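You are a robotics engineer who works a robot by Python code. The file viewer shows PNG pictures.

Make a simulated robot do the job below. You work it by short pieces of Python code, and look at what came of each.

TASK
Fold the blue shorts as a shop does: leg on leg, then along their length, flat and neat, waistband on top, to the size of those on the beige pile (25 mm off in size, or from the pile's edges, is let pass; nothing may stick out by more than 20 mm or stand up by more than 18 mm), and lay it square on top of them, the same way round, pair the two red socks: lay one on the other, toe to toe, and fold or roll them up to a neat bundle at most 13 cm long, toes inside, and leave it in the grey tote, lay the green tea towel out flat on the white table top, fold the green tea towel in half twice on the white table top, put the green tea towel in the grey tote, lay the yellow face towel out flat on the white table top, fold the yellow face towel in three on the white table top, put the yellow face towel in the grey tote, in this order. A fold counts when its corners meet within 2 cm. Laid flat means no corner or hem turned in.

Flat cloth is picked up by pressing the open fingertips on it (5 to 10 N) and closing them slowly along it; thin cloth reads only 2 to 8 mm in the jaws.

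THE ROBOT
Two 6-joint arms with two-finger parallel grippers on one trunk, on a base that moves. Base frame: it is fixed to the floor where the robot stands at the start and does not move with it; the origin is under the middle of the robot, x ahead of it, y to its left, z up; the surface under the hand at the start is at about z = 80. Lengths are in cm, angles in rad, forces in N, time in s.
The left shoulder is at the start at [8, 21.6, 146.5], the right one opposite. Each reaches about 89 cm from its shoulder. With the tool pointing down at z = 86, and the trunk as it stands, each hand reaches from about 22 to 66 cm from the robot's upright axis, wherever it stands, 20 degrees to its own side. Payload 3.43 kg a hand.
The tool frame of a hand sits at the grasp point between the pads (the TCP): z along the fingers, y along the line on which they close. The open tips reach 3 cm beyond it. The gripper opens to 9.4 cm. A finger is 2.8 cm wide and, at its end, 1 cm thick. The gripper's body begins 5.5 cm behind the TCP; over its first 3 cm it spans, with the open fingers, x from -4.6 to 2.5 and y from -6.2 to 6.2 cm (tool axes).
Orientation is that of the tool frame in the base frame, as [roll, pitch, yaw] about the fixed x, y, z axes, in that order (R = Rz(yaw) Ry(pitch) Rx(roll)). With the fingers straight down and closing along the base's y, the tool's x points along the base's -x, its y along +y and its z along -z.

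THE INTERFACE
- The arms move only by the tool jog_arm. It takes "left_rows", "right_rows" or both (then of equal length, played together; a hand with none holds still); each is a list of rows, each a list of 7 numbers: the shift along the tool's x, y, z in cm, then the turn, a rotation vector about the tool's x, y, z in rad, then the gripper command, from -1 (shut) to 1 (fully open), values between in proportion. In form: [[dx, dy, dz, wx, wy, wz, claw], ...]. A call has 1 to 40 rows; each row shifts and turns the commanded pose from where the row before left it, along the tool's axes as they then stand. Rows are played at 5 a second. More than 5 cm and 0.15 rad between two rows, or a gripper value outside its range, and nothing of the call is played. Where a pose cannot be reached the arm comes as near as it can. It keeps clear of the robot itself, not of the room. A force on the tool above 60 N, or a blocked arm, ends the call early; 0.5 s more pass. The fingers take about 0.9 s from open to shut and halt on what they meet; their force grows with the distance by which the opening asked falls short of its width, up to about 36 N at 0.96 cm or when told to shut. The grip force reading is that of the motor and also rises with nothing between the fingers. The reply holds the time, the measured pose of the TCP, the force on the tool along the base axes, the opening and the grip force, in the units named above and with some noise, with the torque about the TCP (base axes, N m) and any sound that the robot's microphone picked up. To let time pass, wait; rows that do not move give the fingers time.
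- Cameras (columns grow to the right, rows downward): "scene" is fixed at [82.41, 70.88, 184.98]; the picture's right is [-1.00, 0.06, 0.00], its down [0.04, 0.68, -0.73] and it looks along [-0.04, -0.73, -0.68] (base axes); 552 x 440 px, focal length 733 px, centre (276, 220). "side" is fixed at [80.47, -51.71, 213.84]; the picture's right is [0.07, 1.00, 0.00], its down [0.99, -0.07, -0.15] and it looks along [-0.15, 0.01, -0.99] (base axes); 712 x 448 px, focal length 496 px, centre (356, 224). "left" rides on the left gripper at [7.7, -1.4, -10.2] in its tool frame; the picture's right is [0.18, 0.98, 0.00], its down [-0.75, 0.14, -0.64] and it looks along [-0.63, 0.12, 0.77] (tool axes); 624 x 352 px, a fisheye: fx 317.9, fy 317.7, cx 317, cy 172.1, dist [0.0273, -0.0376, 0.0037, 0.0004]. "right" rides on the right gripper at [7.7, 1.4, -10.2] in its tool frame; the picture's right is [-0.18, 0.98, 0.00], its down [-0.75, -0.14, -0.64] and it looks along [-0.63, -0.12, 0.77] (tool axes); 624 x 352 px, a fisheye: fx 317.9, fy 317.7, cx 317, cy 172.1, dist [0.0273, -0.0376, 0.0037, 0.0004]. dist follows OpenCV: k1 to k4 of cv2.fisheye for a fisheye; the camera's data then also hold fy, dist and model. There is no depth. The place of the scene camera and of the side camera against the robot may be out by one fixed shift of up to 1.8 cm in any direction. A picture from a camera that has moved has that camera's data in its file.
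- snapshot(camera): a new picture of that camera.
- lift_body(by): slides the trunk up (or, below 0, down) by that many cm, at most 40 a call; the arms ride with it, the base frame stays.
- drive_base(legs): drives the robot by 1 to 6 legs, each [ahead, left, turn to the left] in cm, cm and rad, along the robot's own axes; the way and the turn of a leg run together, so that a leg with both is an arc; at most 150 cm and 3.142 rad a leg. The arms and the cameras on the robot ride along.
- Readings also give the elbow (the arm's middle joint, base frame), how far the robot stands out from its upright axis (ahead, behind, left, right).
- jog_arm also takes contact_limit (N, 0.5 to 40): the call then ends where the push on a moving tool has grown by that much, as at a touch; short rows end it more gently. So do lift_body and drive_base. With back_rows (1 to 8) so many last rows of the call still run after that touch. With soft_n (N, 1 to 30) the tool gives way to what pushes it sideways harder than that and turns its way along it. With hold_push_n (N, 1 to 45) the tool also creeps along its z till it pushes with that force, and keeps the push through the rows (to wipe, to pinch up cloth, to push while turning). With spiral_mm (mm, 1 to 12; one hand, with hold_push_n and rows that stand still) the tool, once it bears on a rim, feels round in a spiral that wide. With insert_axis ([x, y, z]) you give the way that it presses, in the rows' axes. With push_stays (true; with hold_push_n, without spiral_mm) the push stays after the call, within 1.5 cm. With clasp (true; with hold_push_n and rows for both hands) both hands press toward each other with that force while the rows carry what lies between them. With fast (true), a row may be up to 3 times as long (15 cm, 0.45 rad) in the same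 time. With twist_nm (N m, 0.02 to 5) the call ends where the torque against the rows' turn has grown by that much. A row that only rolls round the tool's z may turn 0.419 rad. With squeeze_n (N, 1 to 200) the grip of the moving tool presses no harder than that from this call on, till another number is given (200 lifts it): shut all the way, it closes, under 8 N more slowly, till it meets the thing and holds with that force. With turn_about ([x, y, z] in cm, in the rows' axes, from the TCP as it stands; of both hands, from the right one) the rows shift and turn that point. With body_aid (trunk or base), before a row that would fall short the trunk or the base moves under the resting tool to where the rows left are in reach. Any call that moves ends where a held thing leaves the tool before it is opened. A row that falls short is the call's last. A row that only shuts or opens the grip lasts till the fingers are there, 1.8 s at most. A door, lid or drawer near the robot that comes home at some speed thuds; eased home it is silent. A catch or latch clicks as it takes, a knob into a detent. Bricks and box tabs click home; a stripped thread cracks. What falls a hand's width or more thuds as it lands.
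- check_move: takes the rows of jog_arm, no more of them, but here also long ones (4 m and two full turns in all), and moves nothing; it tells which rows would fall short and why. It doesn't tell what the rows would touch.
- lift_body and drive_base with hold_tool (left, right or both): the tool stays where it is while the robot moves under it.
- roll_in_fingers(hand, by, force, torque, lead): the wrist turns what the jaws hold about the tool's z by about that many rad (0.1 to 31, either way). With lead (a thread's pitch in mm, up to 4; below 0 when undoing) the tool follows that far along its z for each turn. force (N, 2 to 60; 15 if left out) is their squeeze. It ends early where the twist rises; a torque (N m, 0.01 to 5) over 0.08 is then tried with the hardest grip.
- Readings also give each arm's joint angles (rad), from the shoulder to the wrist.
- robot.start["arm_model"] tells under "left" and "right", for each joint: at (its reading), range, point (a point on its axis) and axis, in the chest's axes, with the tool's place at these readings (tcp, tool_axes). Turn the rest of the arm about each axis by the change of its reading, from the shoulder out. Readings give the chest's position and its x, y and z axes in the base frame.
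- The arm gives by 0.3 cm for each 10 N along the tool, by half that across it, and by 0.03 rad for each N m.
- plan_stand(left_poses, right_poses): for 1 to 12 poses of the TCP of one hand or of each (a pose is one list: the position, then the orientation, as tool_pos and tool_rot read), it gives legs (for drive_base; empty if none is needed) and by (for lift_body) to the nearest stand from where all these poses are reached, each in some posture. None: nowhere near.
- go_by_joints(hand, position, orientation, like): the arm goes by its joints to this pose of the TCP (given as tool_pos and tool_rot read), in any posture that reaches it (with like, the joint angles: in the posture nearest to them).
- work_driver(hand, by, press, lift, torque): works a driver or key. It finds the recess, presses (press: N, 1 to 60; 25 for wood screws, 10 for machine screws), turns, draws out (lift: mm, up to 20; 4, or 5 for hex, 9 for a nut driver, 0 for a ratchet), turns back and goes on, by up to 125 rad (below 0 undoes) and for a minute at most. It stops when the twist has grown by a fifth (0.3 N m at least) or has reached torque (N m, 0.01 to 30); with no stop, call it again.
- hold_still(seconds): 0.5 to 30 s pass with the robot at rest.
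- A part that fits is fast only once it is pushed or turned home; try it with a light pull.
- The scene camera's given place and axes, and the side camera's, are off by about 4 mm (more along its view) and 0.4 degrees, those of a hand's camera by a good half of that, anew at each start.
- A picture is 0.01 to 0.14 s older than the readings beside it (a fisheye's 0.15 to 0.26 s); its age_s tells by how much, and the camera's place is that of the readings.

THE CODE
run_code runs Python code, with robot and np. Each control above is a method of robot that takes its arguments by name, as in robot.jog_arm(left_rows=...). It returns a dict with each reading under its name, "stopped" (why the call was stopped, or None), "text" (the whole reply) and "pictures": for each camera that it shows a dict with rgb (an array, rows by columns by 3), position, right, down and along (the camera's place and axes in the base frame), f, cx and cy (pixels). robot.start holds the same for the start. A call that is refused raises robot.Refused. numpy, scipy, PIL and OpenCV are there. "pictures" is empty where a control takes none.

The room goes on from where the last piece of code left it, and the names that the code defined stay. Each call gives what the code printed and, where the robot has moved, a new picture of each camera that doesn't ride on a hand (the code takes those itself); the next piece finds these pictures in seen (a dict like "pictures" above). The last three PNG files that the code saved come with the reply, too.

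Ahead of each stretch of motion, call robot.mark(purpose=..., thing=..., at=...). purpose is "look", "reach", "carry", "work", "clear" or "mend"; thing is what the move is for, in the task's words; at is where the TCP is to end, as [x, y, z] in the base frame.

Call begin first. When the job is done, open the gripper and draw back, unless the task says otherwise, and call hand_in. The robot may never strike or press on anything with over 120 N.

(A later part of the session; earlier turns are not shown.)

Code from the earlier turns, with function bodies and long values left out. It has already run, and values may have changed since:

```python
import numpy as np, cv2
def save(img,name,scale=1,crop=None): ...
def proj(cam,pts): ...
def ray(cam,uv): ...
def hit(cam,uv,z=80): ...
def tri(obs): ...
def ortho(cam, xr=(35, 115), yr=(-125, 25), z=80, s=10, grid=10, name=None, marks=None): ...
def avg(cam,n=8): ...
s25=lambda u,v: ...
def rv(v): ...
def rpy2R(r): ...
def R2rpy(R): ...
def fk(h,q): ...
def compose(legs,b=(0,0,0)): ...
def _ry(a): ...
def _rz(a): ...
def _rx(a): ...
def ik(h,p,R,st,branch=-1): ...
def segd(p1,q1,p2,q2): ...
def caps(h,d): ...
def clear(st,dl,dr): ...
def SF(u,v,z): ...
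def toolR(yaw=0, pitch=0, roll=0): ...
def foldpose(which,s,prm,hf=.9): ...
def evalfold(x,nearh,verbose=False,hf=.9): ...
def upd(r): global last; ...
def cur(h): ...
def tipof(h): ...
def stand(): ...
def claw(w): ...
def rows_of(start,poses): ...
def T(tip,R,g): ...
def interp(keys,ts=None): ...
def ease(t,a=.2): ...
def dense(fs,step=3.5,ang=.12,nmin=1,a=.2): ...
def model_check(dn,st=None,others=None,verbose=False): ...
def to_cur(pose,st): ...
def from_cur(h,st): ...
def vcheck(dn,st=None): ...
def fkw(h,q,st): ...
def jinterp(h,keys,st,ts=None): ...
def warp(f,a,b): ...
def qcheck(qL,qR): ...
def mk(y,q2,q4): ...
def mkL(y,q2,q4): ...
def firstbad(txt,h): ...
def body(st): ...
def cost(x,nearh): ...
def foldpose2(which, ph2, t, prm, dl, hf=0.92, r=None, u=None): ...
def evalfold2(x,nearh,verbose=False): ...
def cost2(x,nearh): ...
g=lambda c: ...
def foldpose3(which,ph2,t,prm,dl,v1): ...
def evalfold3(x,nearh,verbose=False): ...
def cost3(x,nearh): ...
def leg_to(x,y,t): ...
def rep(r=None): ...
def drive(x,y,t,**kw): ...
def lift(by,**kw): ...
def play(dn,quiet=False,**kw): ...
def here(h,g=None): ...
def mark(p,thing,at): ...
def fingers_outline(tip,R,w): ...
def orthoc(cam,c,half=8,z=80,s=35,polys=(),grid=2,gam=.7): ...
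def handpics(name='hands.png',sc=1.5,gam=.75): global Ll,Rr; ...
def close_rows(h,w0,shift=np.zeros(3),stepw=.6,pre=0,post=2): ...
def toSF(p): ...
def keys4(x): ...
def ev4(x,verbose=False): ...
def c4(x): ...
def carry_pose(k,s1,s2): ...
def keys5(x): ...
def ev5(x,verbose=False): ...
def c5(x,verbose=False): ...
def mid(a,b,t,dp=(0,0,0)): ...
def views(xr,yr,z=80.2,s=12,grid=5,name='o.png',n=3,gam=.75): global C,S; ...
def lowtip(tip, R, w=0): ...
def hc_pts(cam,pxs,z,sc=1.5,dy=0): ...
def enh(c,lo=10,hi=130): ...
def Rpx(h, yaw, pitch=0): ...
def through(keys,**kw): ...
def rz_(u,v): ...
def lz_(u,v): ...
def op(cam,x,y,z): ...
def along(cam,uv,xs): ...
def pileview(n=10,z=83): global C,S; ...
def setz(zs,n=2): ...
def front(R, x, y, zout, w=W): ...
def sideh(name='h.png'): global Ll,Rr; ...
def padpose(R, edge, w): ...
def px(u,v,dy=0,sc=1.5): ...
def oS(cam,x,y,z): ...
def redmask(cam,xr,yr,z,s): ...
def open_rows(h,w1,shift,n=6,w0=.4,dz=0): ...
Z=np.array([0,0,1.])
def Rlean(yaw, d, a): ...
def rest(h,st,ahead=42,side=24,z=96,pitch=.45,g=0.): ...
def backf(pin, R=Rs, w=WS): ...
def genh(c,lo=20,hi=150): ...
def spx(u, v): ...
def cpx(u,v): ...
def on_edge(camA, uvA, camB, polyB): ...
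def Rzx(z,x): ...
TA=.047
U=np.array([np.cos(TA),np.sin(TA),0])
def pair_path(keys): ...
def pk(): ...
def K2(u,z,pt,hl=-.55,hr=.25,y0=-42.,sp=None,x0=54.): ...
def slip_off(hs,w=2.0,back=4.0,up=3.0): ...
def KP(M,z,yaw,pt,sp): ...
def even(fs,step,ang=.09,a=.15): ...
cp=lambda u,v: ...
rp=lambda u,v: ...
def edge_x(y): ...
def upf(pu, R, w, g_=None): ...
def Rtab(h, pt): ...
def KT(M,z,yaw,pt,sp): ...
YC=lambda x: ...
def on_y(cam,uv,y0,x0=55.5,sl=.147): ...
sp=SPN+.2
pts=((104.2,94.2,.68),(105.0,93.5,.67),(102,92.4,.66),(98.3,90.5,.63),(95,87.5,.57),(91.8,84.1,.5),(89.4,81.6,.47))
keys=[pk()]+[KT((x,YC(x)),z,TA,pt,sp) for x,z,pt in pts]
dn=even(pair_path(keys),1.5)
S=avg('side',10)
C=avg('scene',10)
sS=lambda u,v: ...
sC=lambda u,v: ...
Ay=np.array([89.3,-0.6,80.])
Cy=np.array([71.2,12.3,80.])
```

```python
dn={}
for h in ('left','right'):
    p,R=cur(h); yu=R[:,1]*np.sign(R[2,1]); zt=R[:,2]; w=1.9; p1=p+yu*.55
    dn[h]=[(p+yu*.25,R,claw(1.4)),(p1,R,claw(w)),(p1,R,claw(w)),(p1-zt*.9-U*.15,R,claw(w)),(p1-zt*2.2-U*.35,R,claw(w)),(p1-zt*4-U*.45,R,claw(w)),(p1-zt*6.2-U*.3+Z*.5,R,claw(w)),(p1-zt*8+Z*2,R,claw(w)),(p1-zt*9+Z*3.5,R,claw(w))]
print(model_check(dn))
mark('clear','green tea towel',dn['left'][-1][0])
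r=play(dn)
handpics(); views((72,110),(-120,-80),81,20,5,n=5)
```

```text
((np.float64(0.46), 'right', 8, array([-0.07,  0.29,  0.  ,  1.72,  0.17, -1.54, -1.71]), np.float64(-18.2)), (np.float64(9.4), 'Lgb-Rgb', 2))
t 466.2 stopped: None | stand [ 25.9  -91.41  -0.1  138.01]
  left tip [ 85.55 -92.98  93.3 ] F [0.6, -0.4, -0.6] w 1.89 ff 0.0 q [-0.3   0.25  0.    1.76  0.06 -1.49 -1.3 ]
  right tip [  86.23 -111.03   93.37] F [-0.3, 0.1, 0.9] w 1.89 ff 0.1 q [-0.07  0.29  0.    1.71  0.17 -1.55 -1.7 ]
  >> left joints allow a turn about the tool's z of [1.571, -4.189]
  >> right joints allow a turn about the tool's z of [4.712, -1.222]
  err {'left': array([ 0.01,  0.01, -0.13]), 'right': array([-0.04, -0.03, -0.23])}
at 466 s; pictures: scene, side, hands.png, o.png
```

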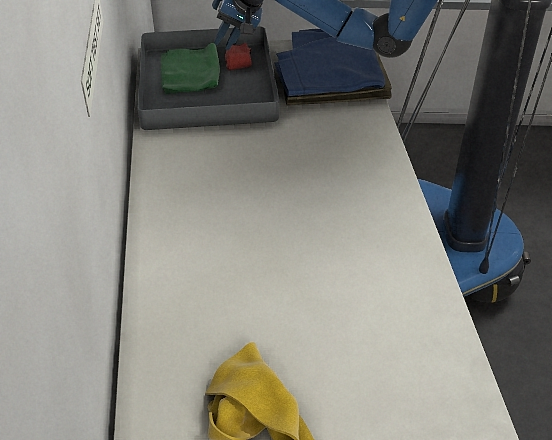

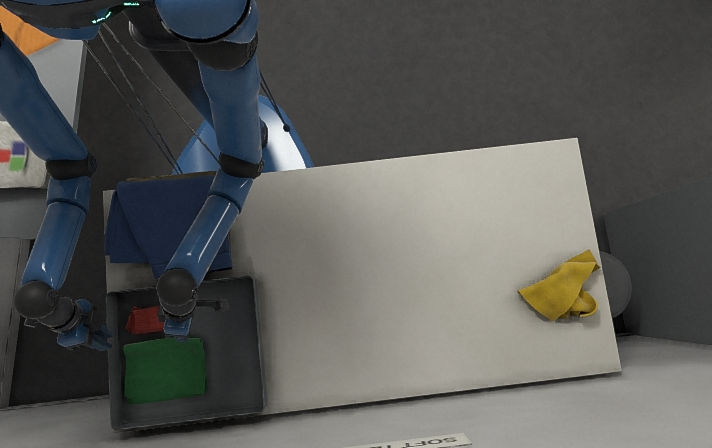

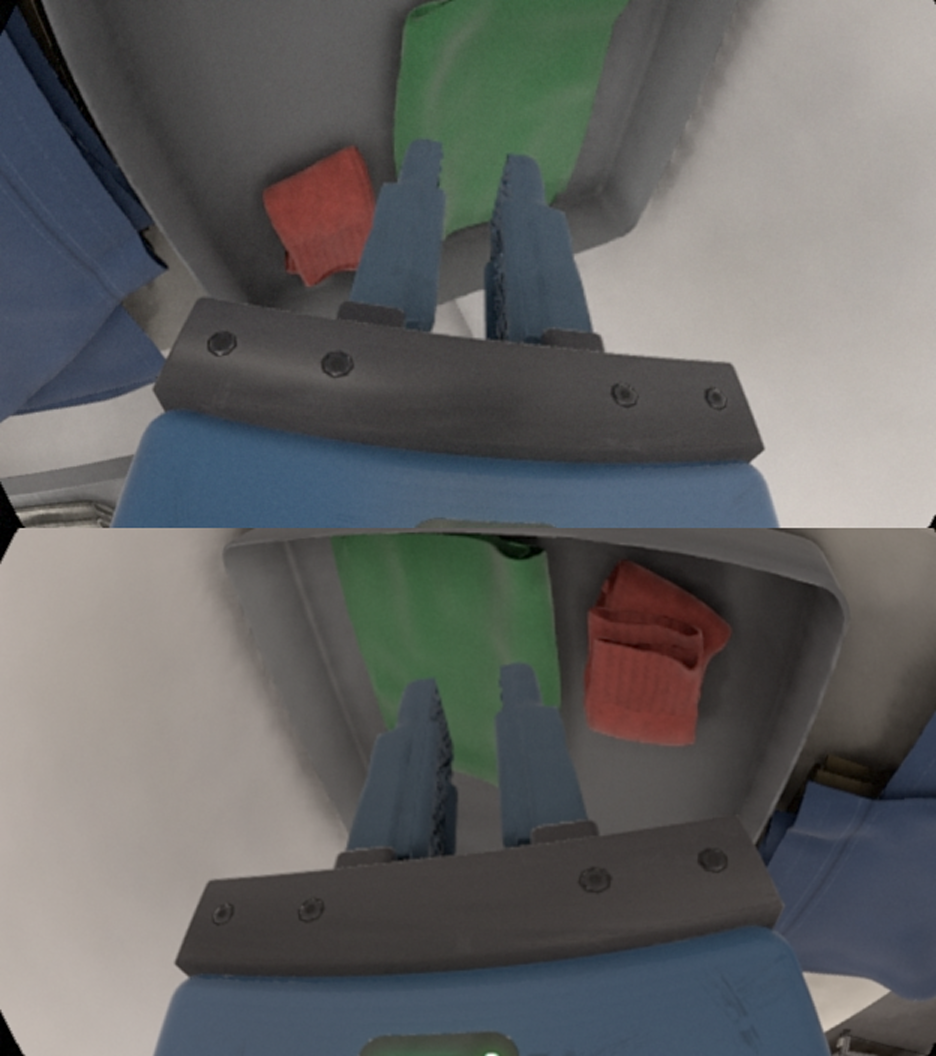

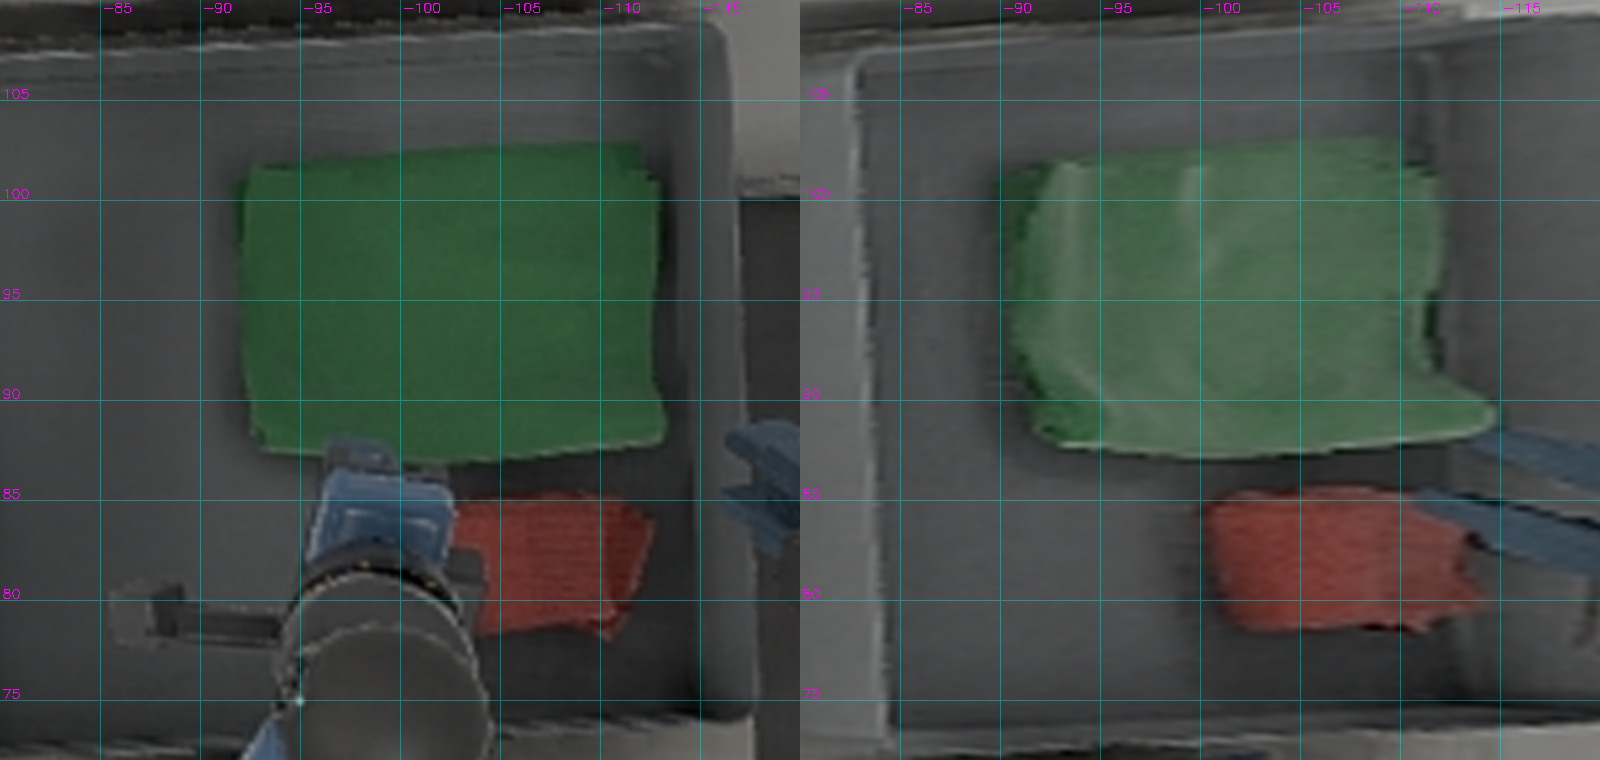

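```python
Ll=avg('left',10); Rr=avg('right',10); S=avg('side',12); C=avg('scene',12)
def G_(c,lo,hi):
    e=genh(c,lo,hi); return e['rgb'] if isinstance(e,dict) else e
save(G_(Ll,40,170),'c.png',6,(250,0,440,170))
save(G_(Rr,30,150),'c2.png',6,(200,0,400,60))
a=cv2.resize(G_(S,20,120)[335:410,115:215],None,fx=9,fy=9,interpolation=cv2.INTER_CUBIC)
b=cv2.resize(G_(C,20,130)[35:100,152:230],None,fx=10.38,fy=10.38,interpolation=cv2.INTER_CUBIC)
save(np.hstack([a[:674],b[:674]]),'c3.png')
```

```text
at 466 s; pictures: c.png, c2.png, c3.png
```

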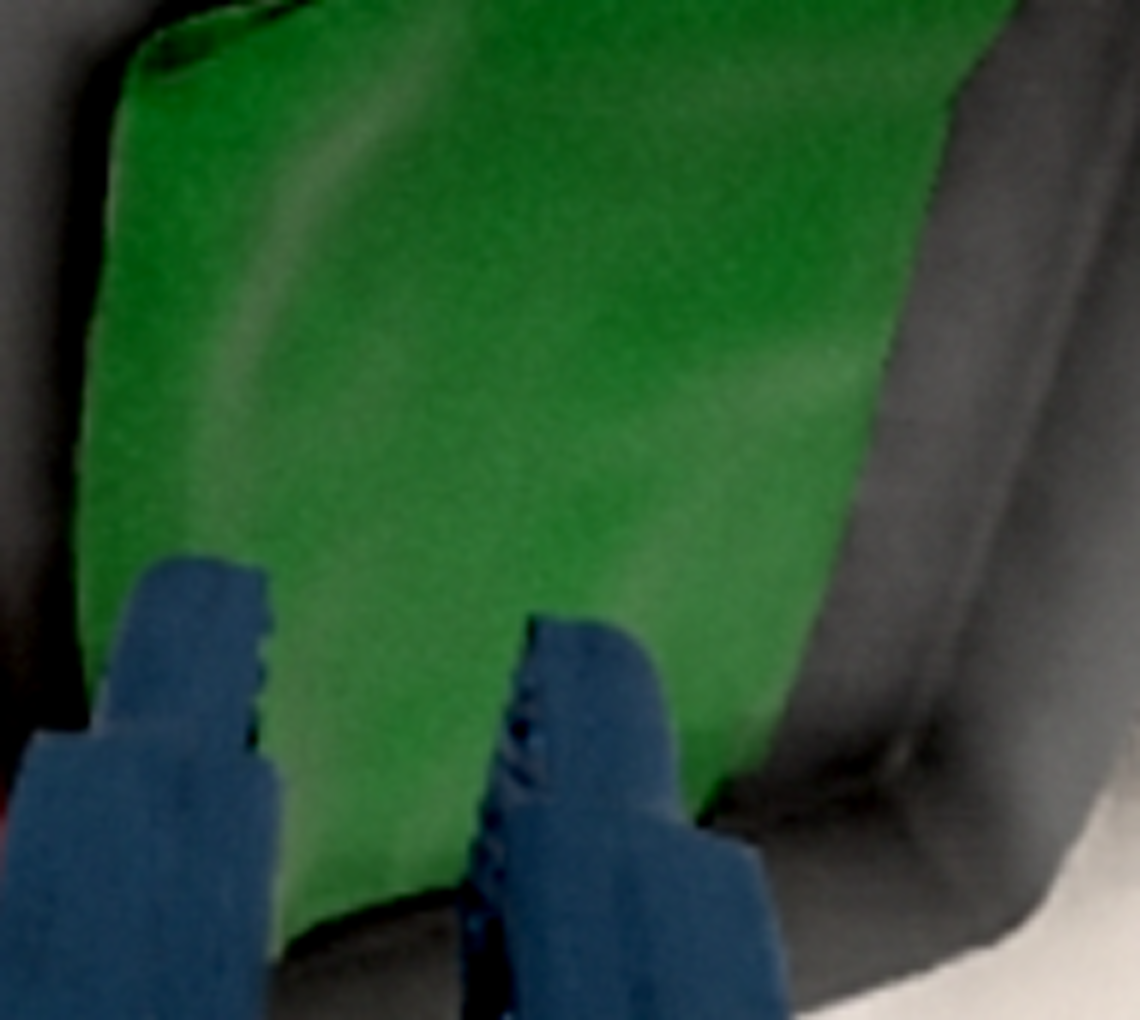

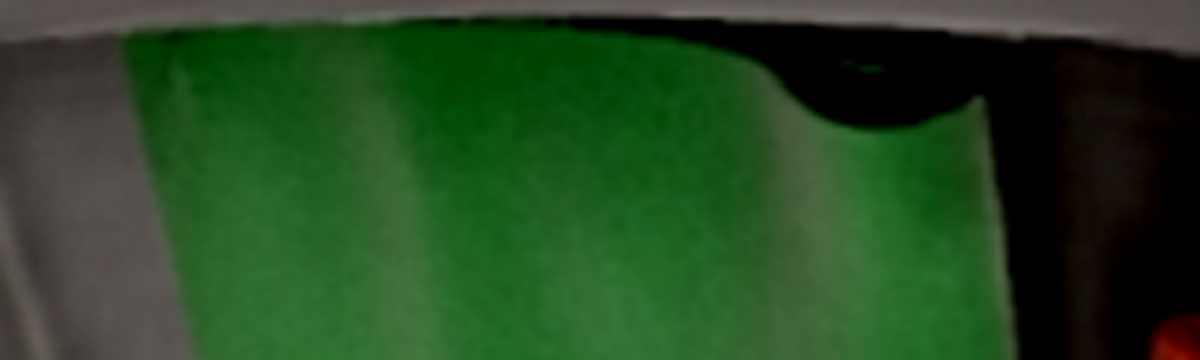

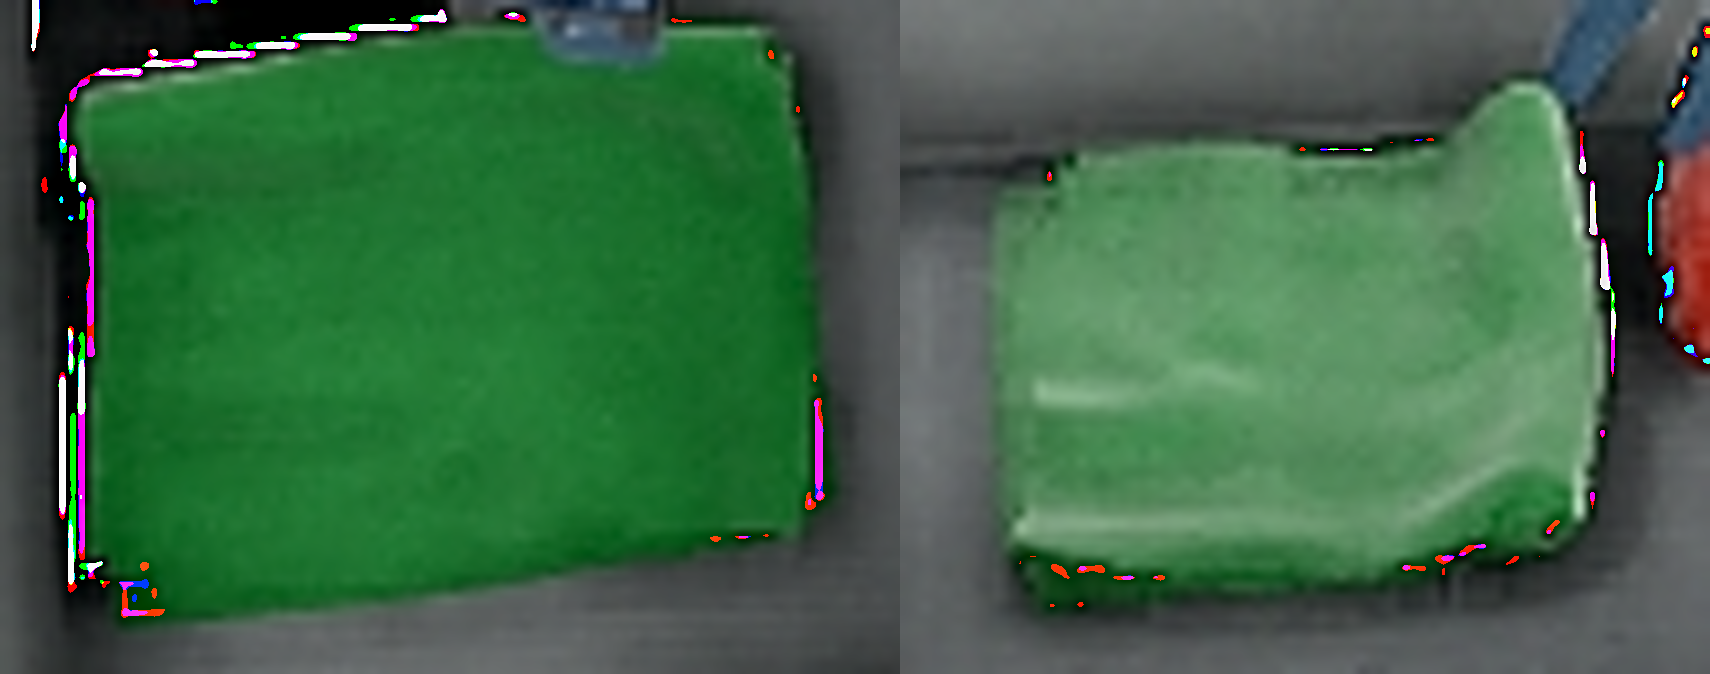

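```python
im=np.clip((Rr['rgb'].astype(float)-10)/90,0,1)**.7*255
save(im.astype(np.uint8),'c.png',12,(300,0,400,50))
for u,v in [(700,45),(770,75),(820,115),(880,128),(940,115),(985,95)]:
    uv=(200+u/6-.4,v/6-.4); print([on_y(Rr,uv,y,90,TA).round(1) for y in (-112.0,-112.6)])
print(tri([(Rr,(200+880/6-.4,128/6-.4)),(C,(152+(1525-900)/10.38-.45,35+82/10.38-.45))]))
print(tri([(Rr,(200+985/6-.4,95/6-.4)),(S,(115+80/9-.45,335+100/9-.45))]))
for st in ([25.9,-91.4,-.1,138],[25.9,-91.4,-.1,133],[25.9,-91.4,-.1,130]):
    P=T([93.9,-110.2,80.9],Rpx('right',TA,0),0); print(st,ik('right',P[0],P[1],np.array(st))[2]['over'])
```

```text
[array([  92.1, -111.9,   81.2]), array([  91.2, -112.5,   82.8])]
[array([  90.6, -112. ,   82.2]), array([  89.9, -112.6,   83.8])]
[array([  89.4, -112. ,   83.5]), array([  88.7, -112.7,   84.9])]
[array([  88.5, -112.1,   83.8]), array([  87.9, -112.7,   85.2])]
[array([  87.9, -112.1,   83.2]), array([  87.4, -112.7,   84.7])]
[array([  87.7, -112.1,   82.4]), array([  87.1, -112.7,   83.9])]
(array([  88.97386706, -111.63001253,   82.76121588]), [np.float64(0.07513951836636605), np.float64(0.07513951836641583)])
(array([  87.81286644, -112.27113645,   82.6656206 ]), [np.float64(0.24757490017660222), np.float64(0.2475749001766159)])
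[25.9, -91.4, -0.1, 138] 2.464377288099513
[25.9, -91.4, -0.1, 133] 0.23284037328988916
[25.9, -91.4, -0.1, 130] -0.9632917191378993
at 466 s; pictures: c.png
```

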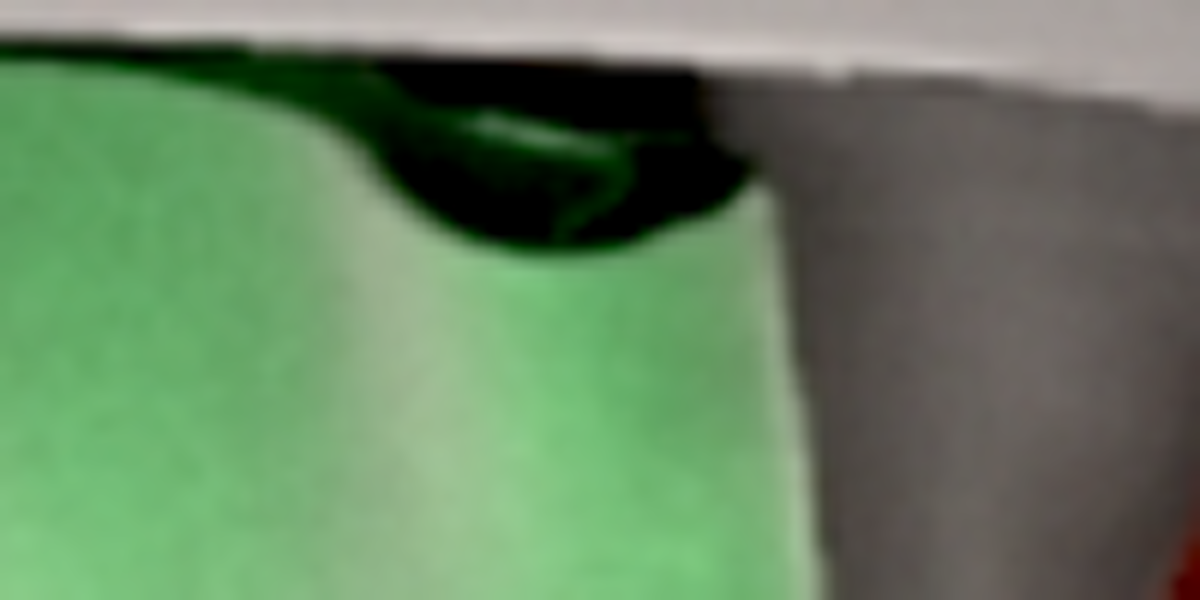

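```python
st=stand(); S3=np.array([5,-16,TA,130.])
RG=Rpx('right',TA,0); w0=6.0
tipG=np.array([89.2+w0/2,-110.1,81.0])
YAWC=-0.45
hovL=to_cur(T([71.0,12.0,96],Rpx('left',YAWC+.15,.2),claw(3.6)),S3)
hovR=T(tipG+[-1.6,0,12.5],Rpx('right',TA,.03),claw(w0))
print(hovL[0])
a=here('left'); b=here('right')
dn=dense({'left':interp([a,mid(a,hovL,.5,(0,0,2)),hovL]),'right':interp([b,hovR])},3.2,.1)
print(len(dn['left']),model_check(dn),vcheck(dn))
st2=st.copy(); st2[3]=130
print(model_check({'right':[T(tipG+[.9,0,-.2],RG,0)],'left':[(hovL[0]-Z*8,hovL[1],0)]},st2))
```

```text
[ 94.6782246  -72.84618517 106.95019973]
10 ((np.float64(0.05), 'left', 9, array([ 0.09,  0.71,  0.  ,  1.43,  0.09, -1.96, -1.96]), np.float64(-12.2)), (np.float64(11.9), 'Lelbow-table', 0)) every row is in reach
((np.float64(0.05), 'left', 0, array([ 0.09,  0.71,  0.  ,  1.43,  0.09, -1.96, -1.96]), np.float64(-12.2)), (np.float64(12.9), 'Lelbow-table', 0))
at 466 s; pictures: scene, side
```

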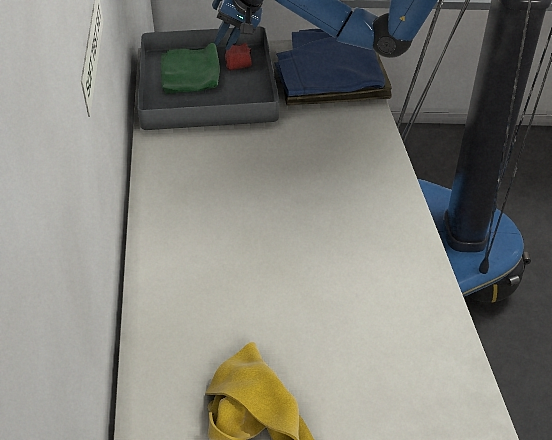

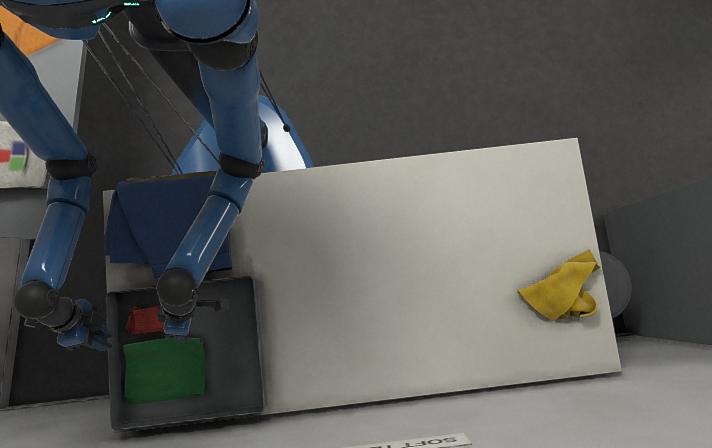

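```python
S3=np.array([5,-16,TA,138.])
hovL=to_cur(T([70.5,12.0,99],Rpx('left',YAWC+.15,.3),claw(3.6)),S3)
hovR=T(tipG+[-1.4,0,12.3],Rpx('right',TA,.03),claw(w0))
dn=dense({'left':interp([a,hovL]),'right':interp([b,hovR])},3.2,.1)
print(len(dn['left']),model_check(dn))
mark('reach','green tea towel',tipG+Z*3)
r=play(dn)
if not r['stopped']: r=lift(-8)
handpics()
```

```text
9 ((np.float64(0.22), 'left', 8, array([ 0.11,  0.58,  0.  ,  1.49,  0.13, -1.79, -1.98]), np.float64(-13.2)), (np.float64(11.9), 'Lelbow-table', 0))
t 468.9 stopped: None | stand [ 25.94 -91.39  -0.1  138.02]
  left tip [ 94.82 -72.97  98.99] F [-0.4, 0.0, -0.7] w 3.61 ff 0.0 q [ 0.11  0.58  0.    1.49  0.14 -1.79 -1.98]
  right tip [  90.86 -110.03   93.23] F [-2.2, 0.2, 0.2] w 6.09 ff 0.0 q [-0.16  0.72  0.    1.08 -0.   -1.77 -1.56]
  >> left joints allow a turn about the tool's z of [0.873, -4.887]
  >> right joints allow a turn about the tool's z of [4.538, -1.396]
  err {'left': array([ 0.1 ,  0.06, -0.02]), 'right': array([ 0.05,  0.07, -0.07])}
t 470.4 stopped: None | stand [ 25.92 -91.41  -0.1  130.03]
  left tip [ 94.75 -72.97  91.06] F [-0.6, -1.2, 0.4] w 3.61 ff 0.1 q [ 0.11  0.58  0.    1.49  0.14 -1.79 -1.98]
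  right tip [  90.86 -110.03   85.31] F [0.5, 0.9, 0.2] w 6.09 ff 0.1 q [-0.16  0.72  0.    1.09 -0.   -1.77 -1.56]
at 470 s; pictures: scene, side, hands.png
```

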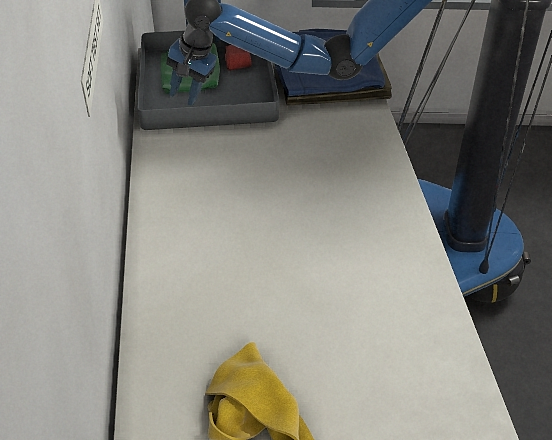

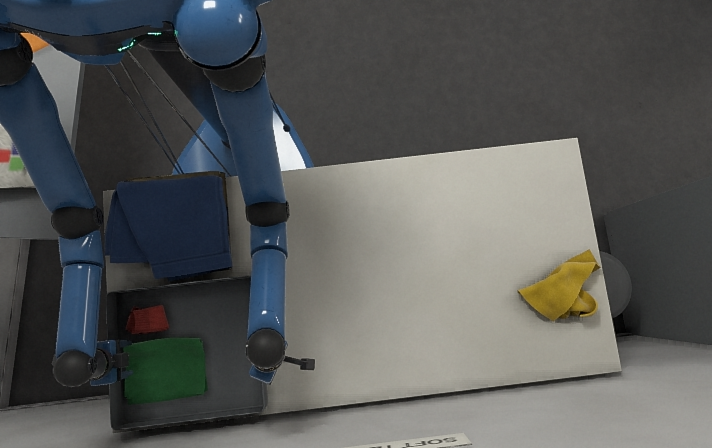

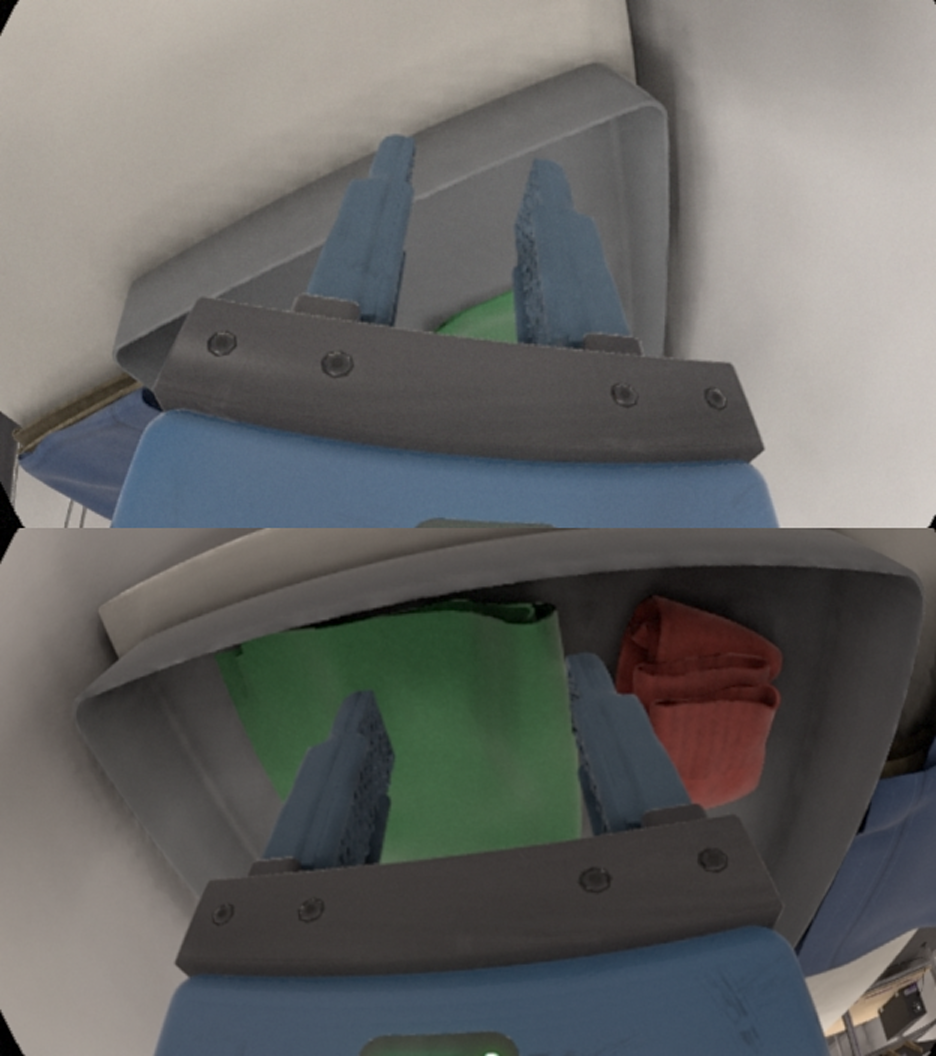

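```python
Rr=avg('right',12)
im=(np.clip((Rr['rgb'].astype(float)-8)/110,0,1)**.7*255).astype(np.uint8)
save(im,'c.png',6,(130,30,390,130))
save(im,'c2.png',16,(135,60,215,125))
```

```text
at 470 s; pictures: c.png, c2.png
```

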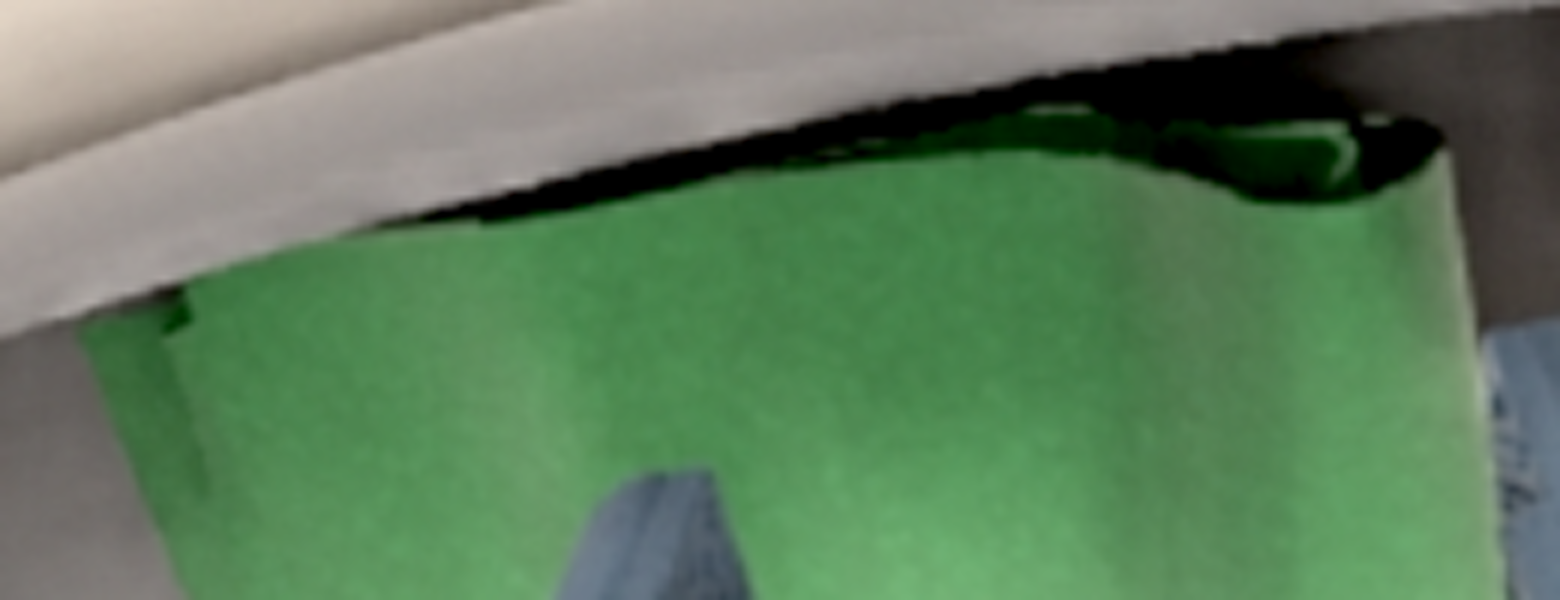

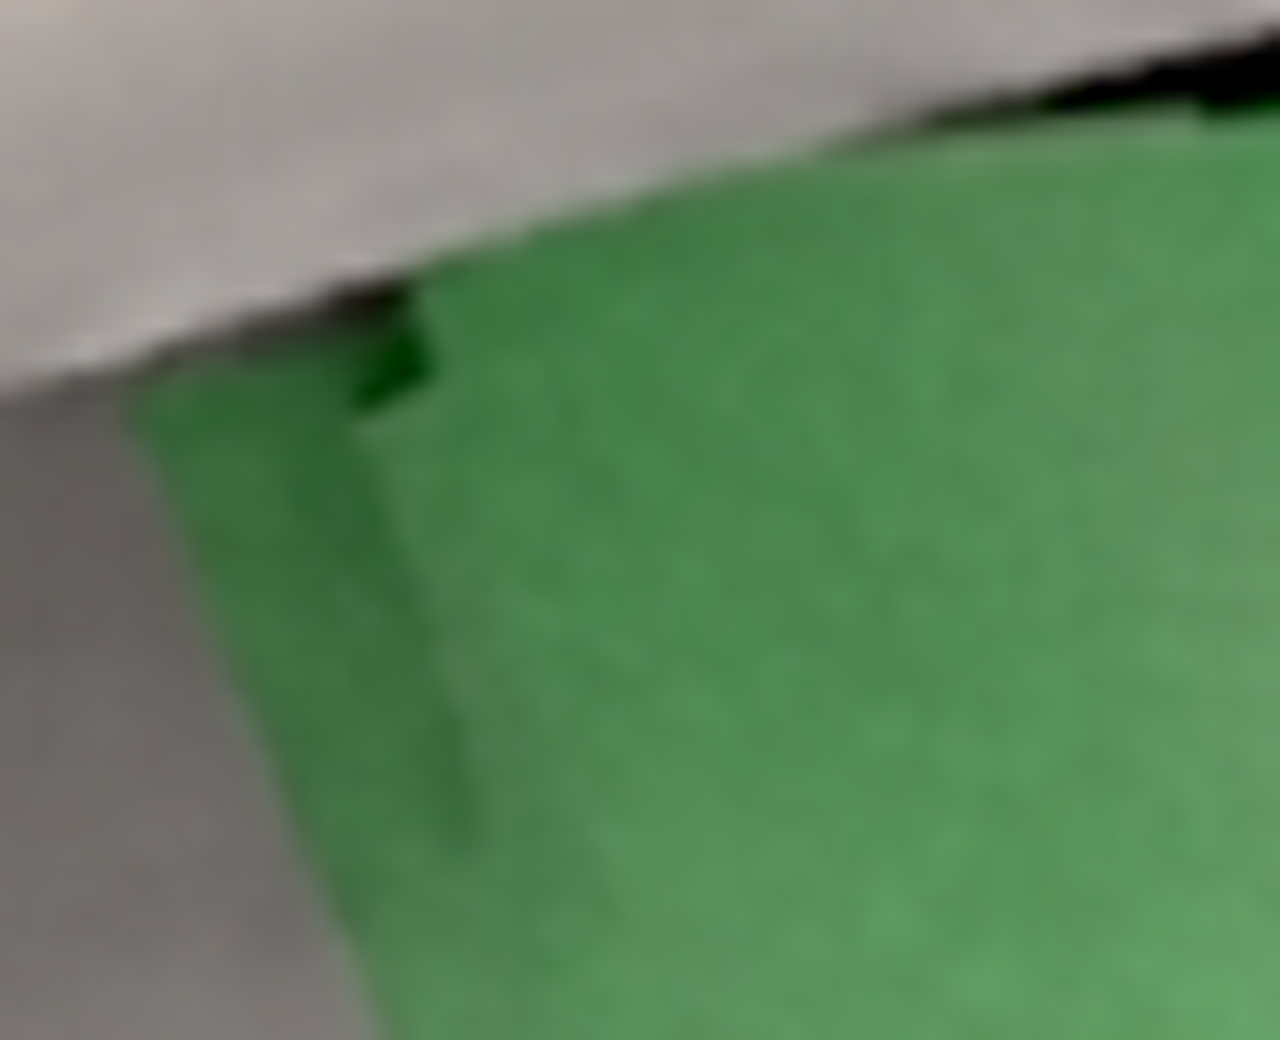

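```python
q=lambda u,v:(135+u/16-.47,60+v/16-.47)
for n,uv,zs in (('top',q(408,280),(81.2,81.7,82.2)),('2nd',q(355,420),(81,81.4,82)),('3rd',q(125,395),(80.6,81,81.4))):
    print(n,[hit(Rr,uv,z).round(2) for z in zs])
print(tri([(Rr,q(408,280)),(C,(152+(1065-900)/10.38-.45,35+160/10.38-.45))]))
print(tri([(Rr,q(125,395)),(C,(152+(995-900)/10.38-.45,35+195/10.38-.45))]))
q2=lambda u,v:(130+u/6-.42,30+v/6-.42)
for n,uv,zs in (('inner nose',q2(1352,150),(81,81.5,82)),('outer nose',q2(1448,145),(81.5,82,82.6)),('loop top',q2(1310,203),(82.8,)),('foot',q2(1100,155),(81.2,))):
    print(n,[hit(Rr,uv,z).round(2) for z in zs])
```

```text
top [array([ 100.79, -112.3 ,   81.2 ]), array([ 100.46, -112.46,   81.7 ]), array([ 100.13, -112.62,   82.2 ])]
2nd [array([ 101.42, -111.7 ,   81.  ]), array([ 101.15, -111.84,   81.4 ]), array([ 100.73, -112.04,   82.  ])]
3rd [array([ 102.79, -111.92,   80.6 ]), array([ 102.49, -112.05,   81.  ]), array([ 102.19, -112.18,   81.4 ])]
(array([ 101.37750815, -112.09781945,   80.54477904]), [np.float64(0.12887579223823903), np.float64(0.128875792238255)])
(array([ 103.38413243, -111.67843831,   79.85574784]), [np.float64(0.030806512034503644), np.float64(0.030806512034468356)])
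inner nose [array([  88.63, -111.65,   81.  ]), array([  88.65, -111.83,   81.5 ]), array([  88.68, -112.  ,   82.  ])]
outer nose [array([  87.76, -111.8 ,   81.5 ]), array([  87.81, -111.97,   82.  ]), array([  87.87, -112.19,   82.6 ])]
loop top [array([  89.11, -111.83,   82.8 ])]
foot [array([  91.  , -111.94,   81.2 ])]
at 470 s; pictures: none, as the robot has not moved
```

```python
g6=claw(6.0)
dn={'right':[T([91.0,-110.05,84.0],RG,g6),T([91.3,-110.05,82.9],RG,g6),T([91.9,-110.05,82.2],RG,g6),T([92.35,-110.05,81.6],RG,g6)]}
mark('work','green tea towel',[93,-110,83.8])
r=play(dn)
if not r['stopped']:
    p,R=cur('right'); o=[(p,R,g6)]*5
    for i in range(1,5): o.append((p+U*(i-.5)*.2,R,claw(6.0+.4*i)))
    o+=[(p+U*.8,R,claw(7.6))]*2
    r=play({'right':o},hold_push_n=6)
Rr=avg('right',10)
im=(np.clip((Rr['rgb'].astype(float)-8)/110,0,1)**.7*255).astype(np.uint8)
save(im,'c.png',4,(100,30,480,230))
```

```text
t 471.7 stopped: None | stand [ 25.94 -91.41  -0.1  130.03]
  left tip [ 94.76 -72.97  91.01] F [-0.4, -1.9, 0.1] w 3.61 ff 0.0 q [ 0.11  0.58  0.    1.49  0.14 -1.79 -1.98]
  right tip [  92.3  -110.09   81.57] F [-0.6, 1.2, 0.2] w 6.09 ff 0.2 q [-0.15  0.81  0.    0.8   0.   -1.61 -1.56]
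  >> right joints allow a turn about the tool's z of [4.538, -1.396]
  err {'right': array([-0.04, -0.05, -0.03])}
t 474.0 stopped: None | stand [ 25.84 -91.39  -0.1  130.03]
  left tip [ 94.69 -72.95  91.04] F [0.0, -1.7, 0.2] w 3.61 ff 0.1 q [ 0.11  0.58  0.    1.49  0.14 -1.79 -1.98]
  right tip [  93.09 -110.05   80.87] F [-0.6, -1.2, 5.4] w 7.63 ff 0.0 q [-0.16  0.85  0.    0.69 -0.   -1.54 -1.56]
  >> right joints allow a turn about the tool's z of [4.538, -1.396]
  err {'right': array([-0.03,  0.02, -0.7 ])}
at 474 s; pictures: scene, side, c.png
```

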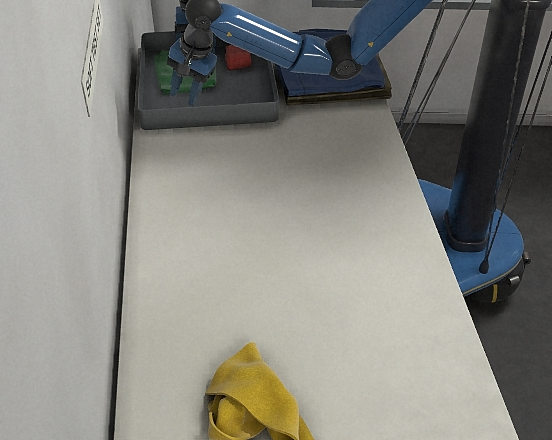

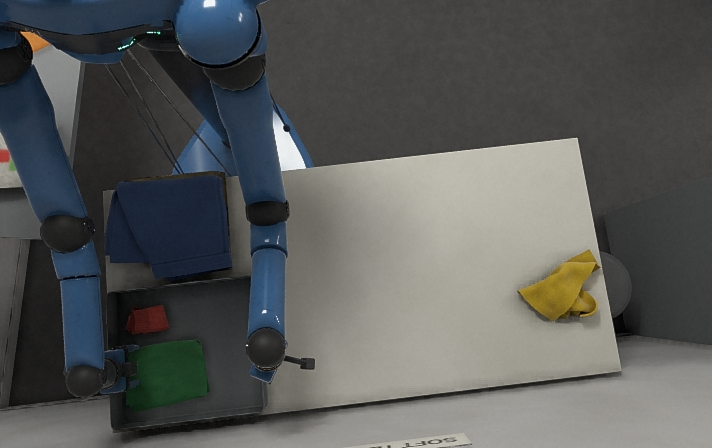

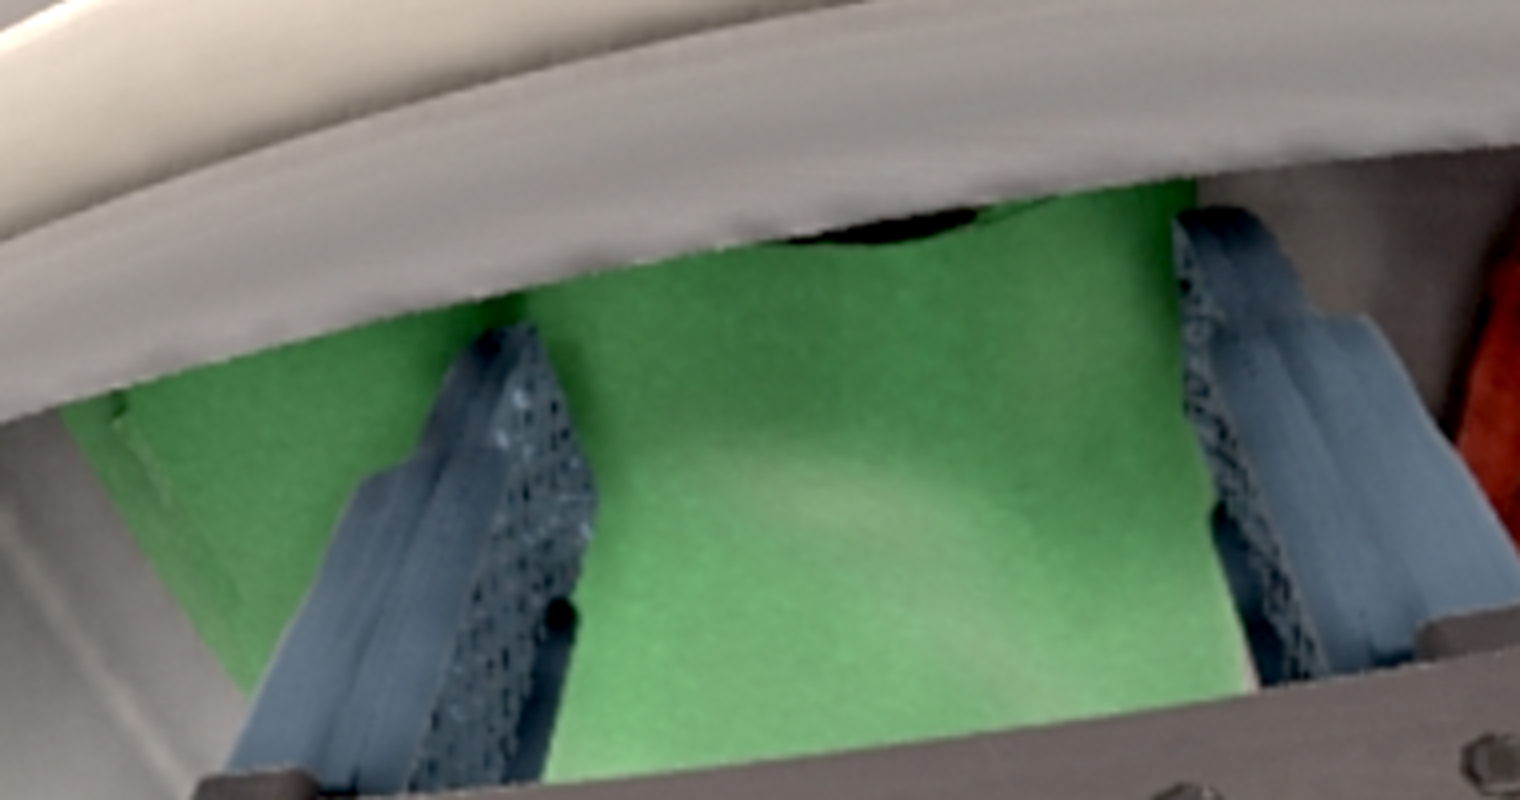

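```python
q=lambda u,v:(100+u/4-.38,30+v/4-.38)
for n,uv,zs in (('top',q(126,395),(81.2,81.7)),('2nd',q(112,422),(81,81.4)),('3rd',q(62,408),(80.6,81)),('nose',q(1197,190),(80.8,81.3)),('wave',q(880,243),(82,82.5))):
    print(n,[hit(Rr,uv,z).round(2) for z in zs])
save(im,'c2.png',16,(105,115,185,195))
views((82,110),(-120,-86),81,25,5,n=8)
```

```text
top [array([ 102.9 , -111.46,   81.2 ]), array([ 102.48, -111.7 ,   81.7 ])]
2nd [array([ 103.53, -111.  ,   81.  ]), array([ 103.17, -111.2 ,   81.4 ])]
3rd [array([ 104.65, -111.18,   80.6 ]), array([ 104.27, -111.38,   81.  ])]
nose [array([  89.11, -111.88,   80.8 ]), array([  89.22, -112.1 ,   81.3 ])]
wave [array([  92.7 , -112.17,   82.  ]), array([  92.67, -112.4 ,   82.5 ])]
at 474 s; pictures: c2.png, o.png
```

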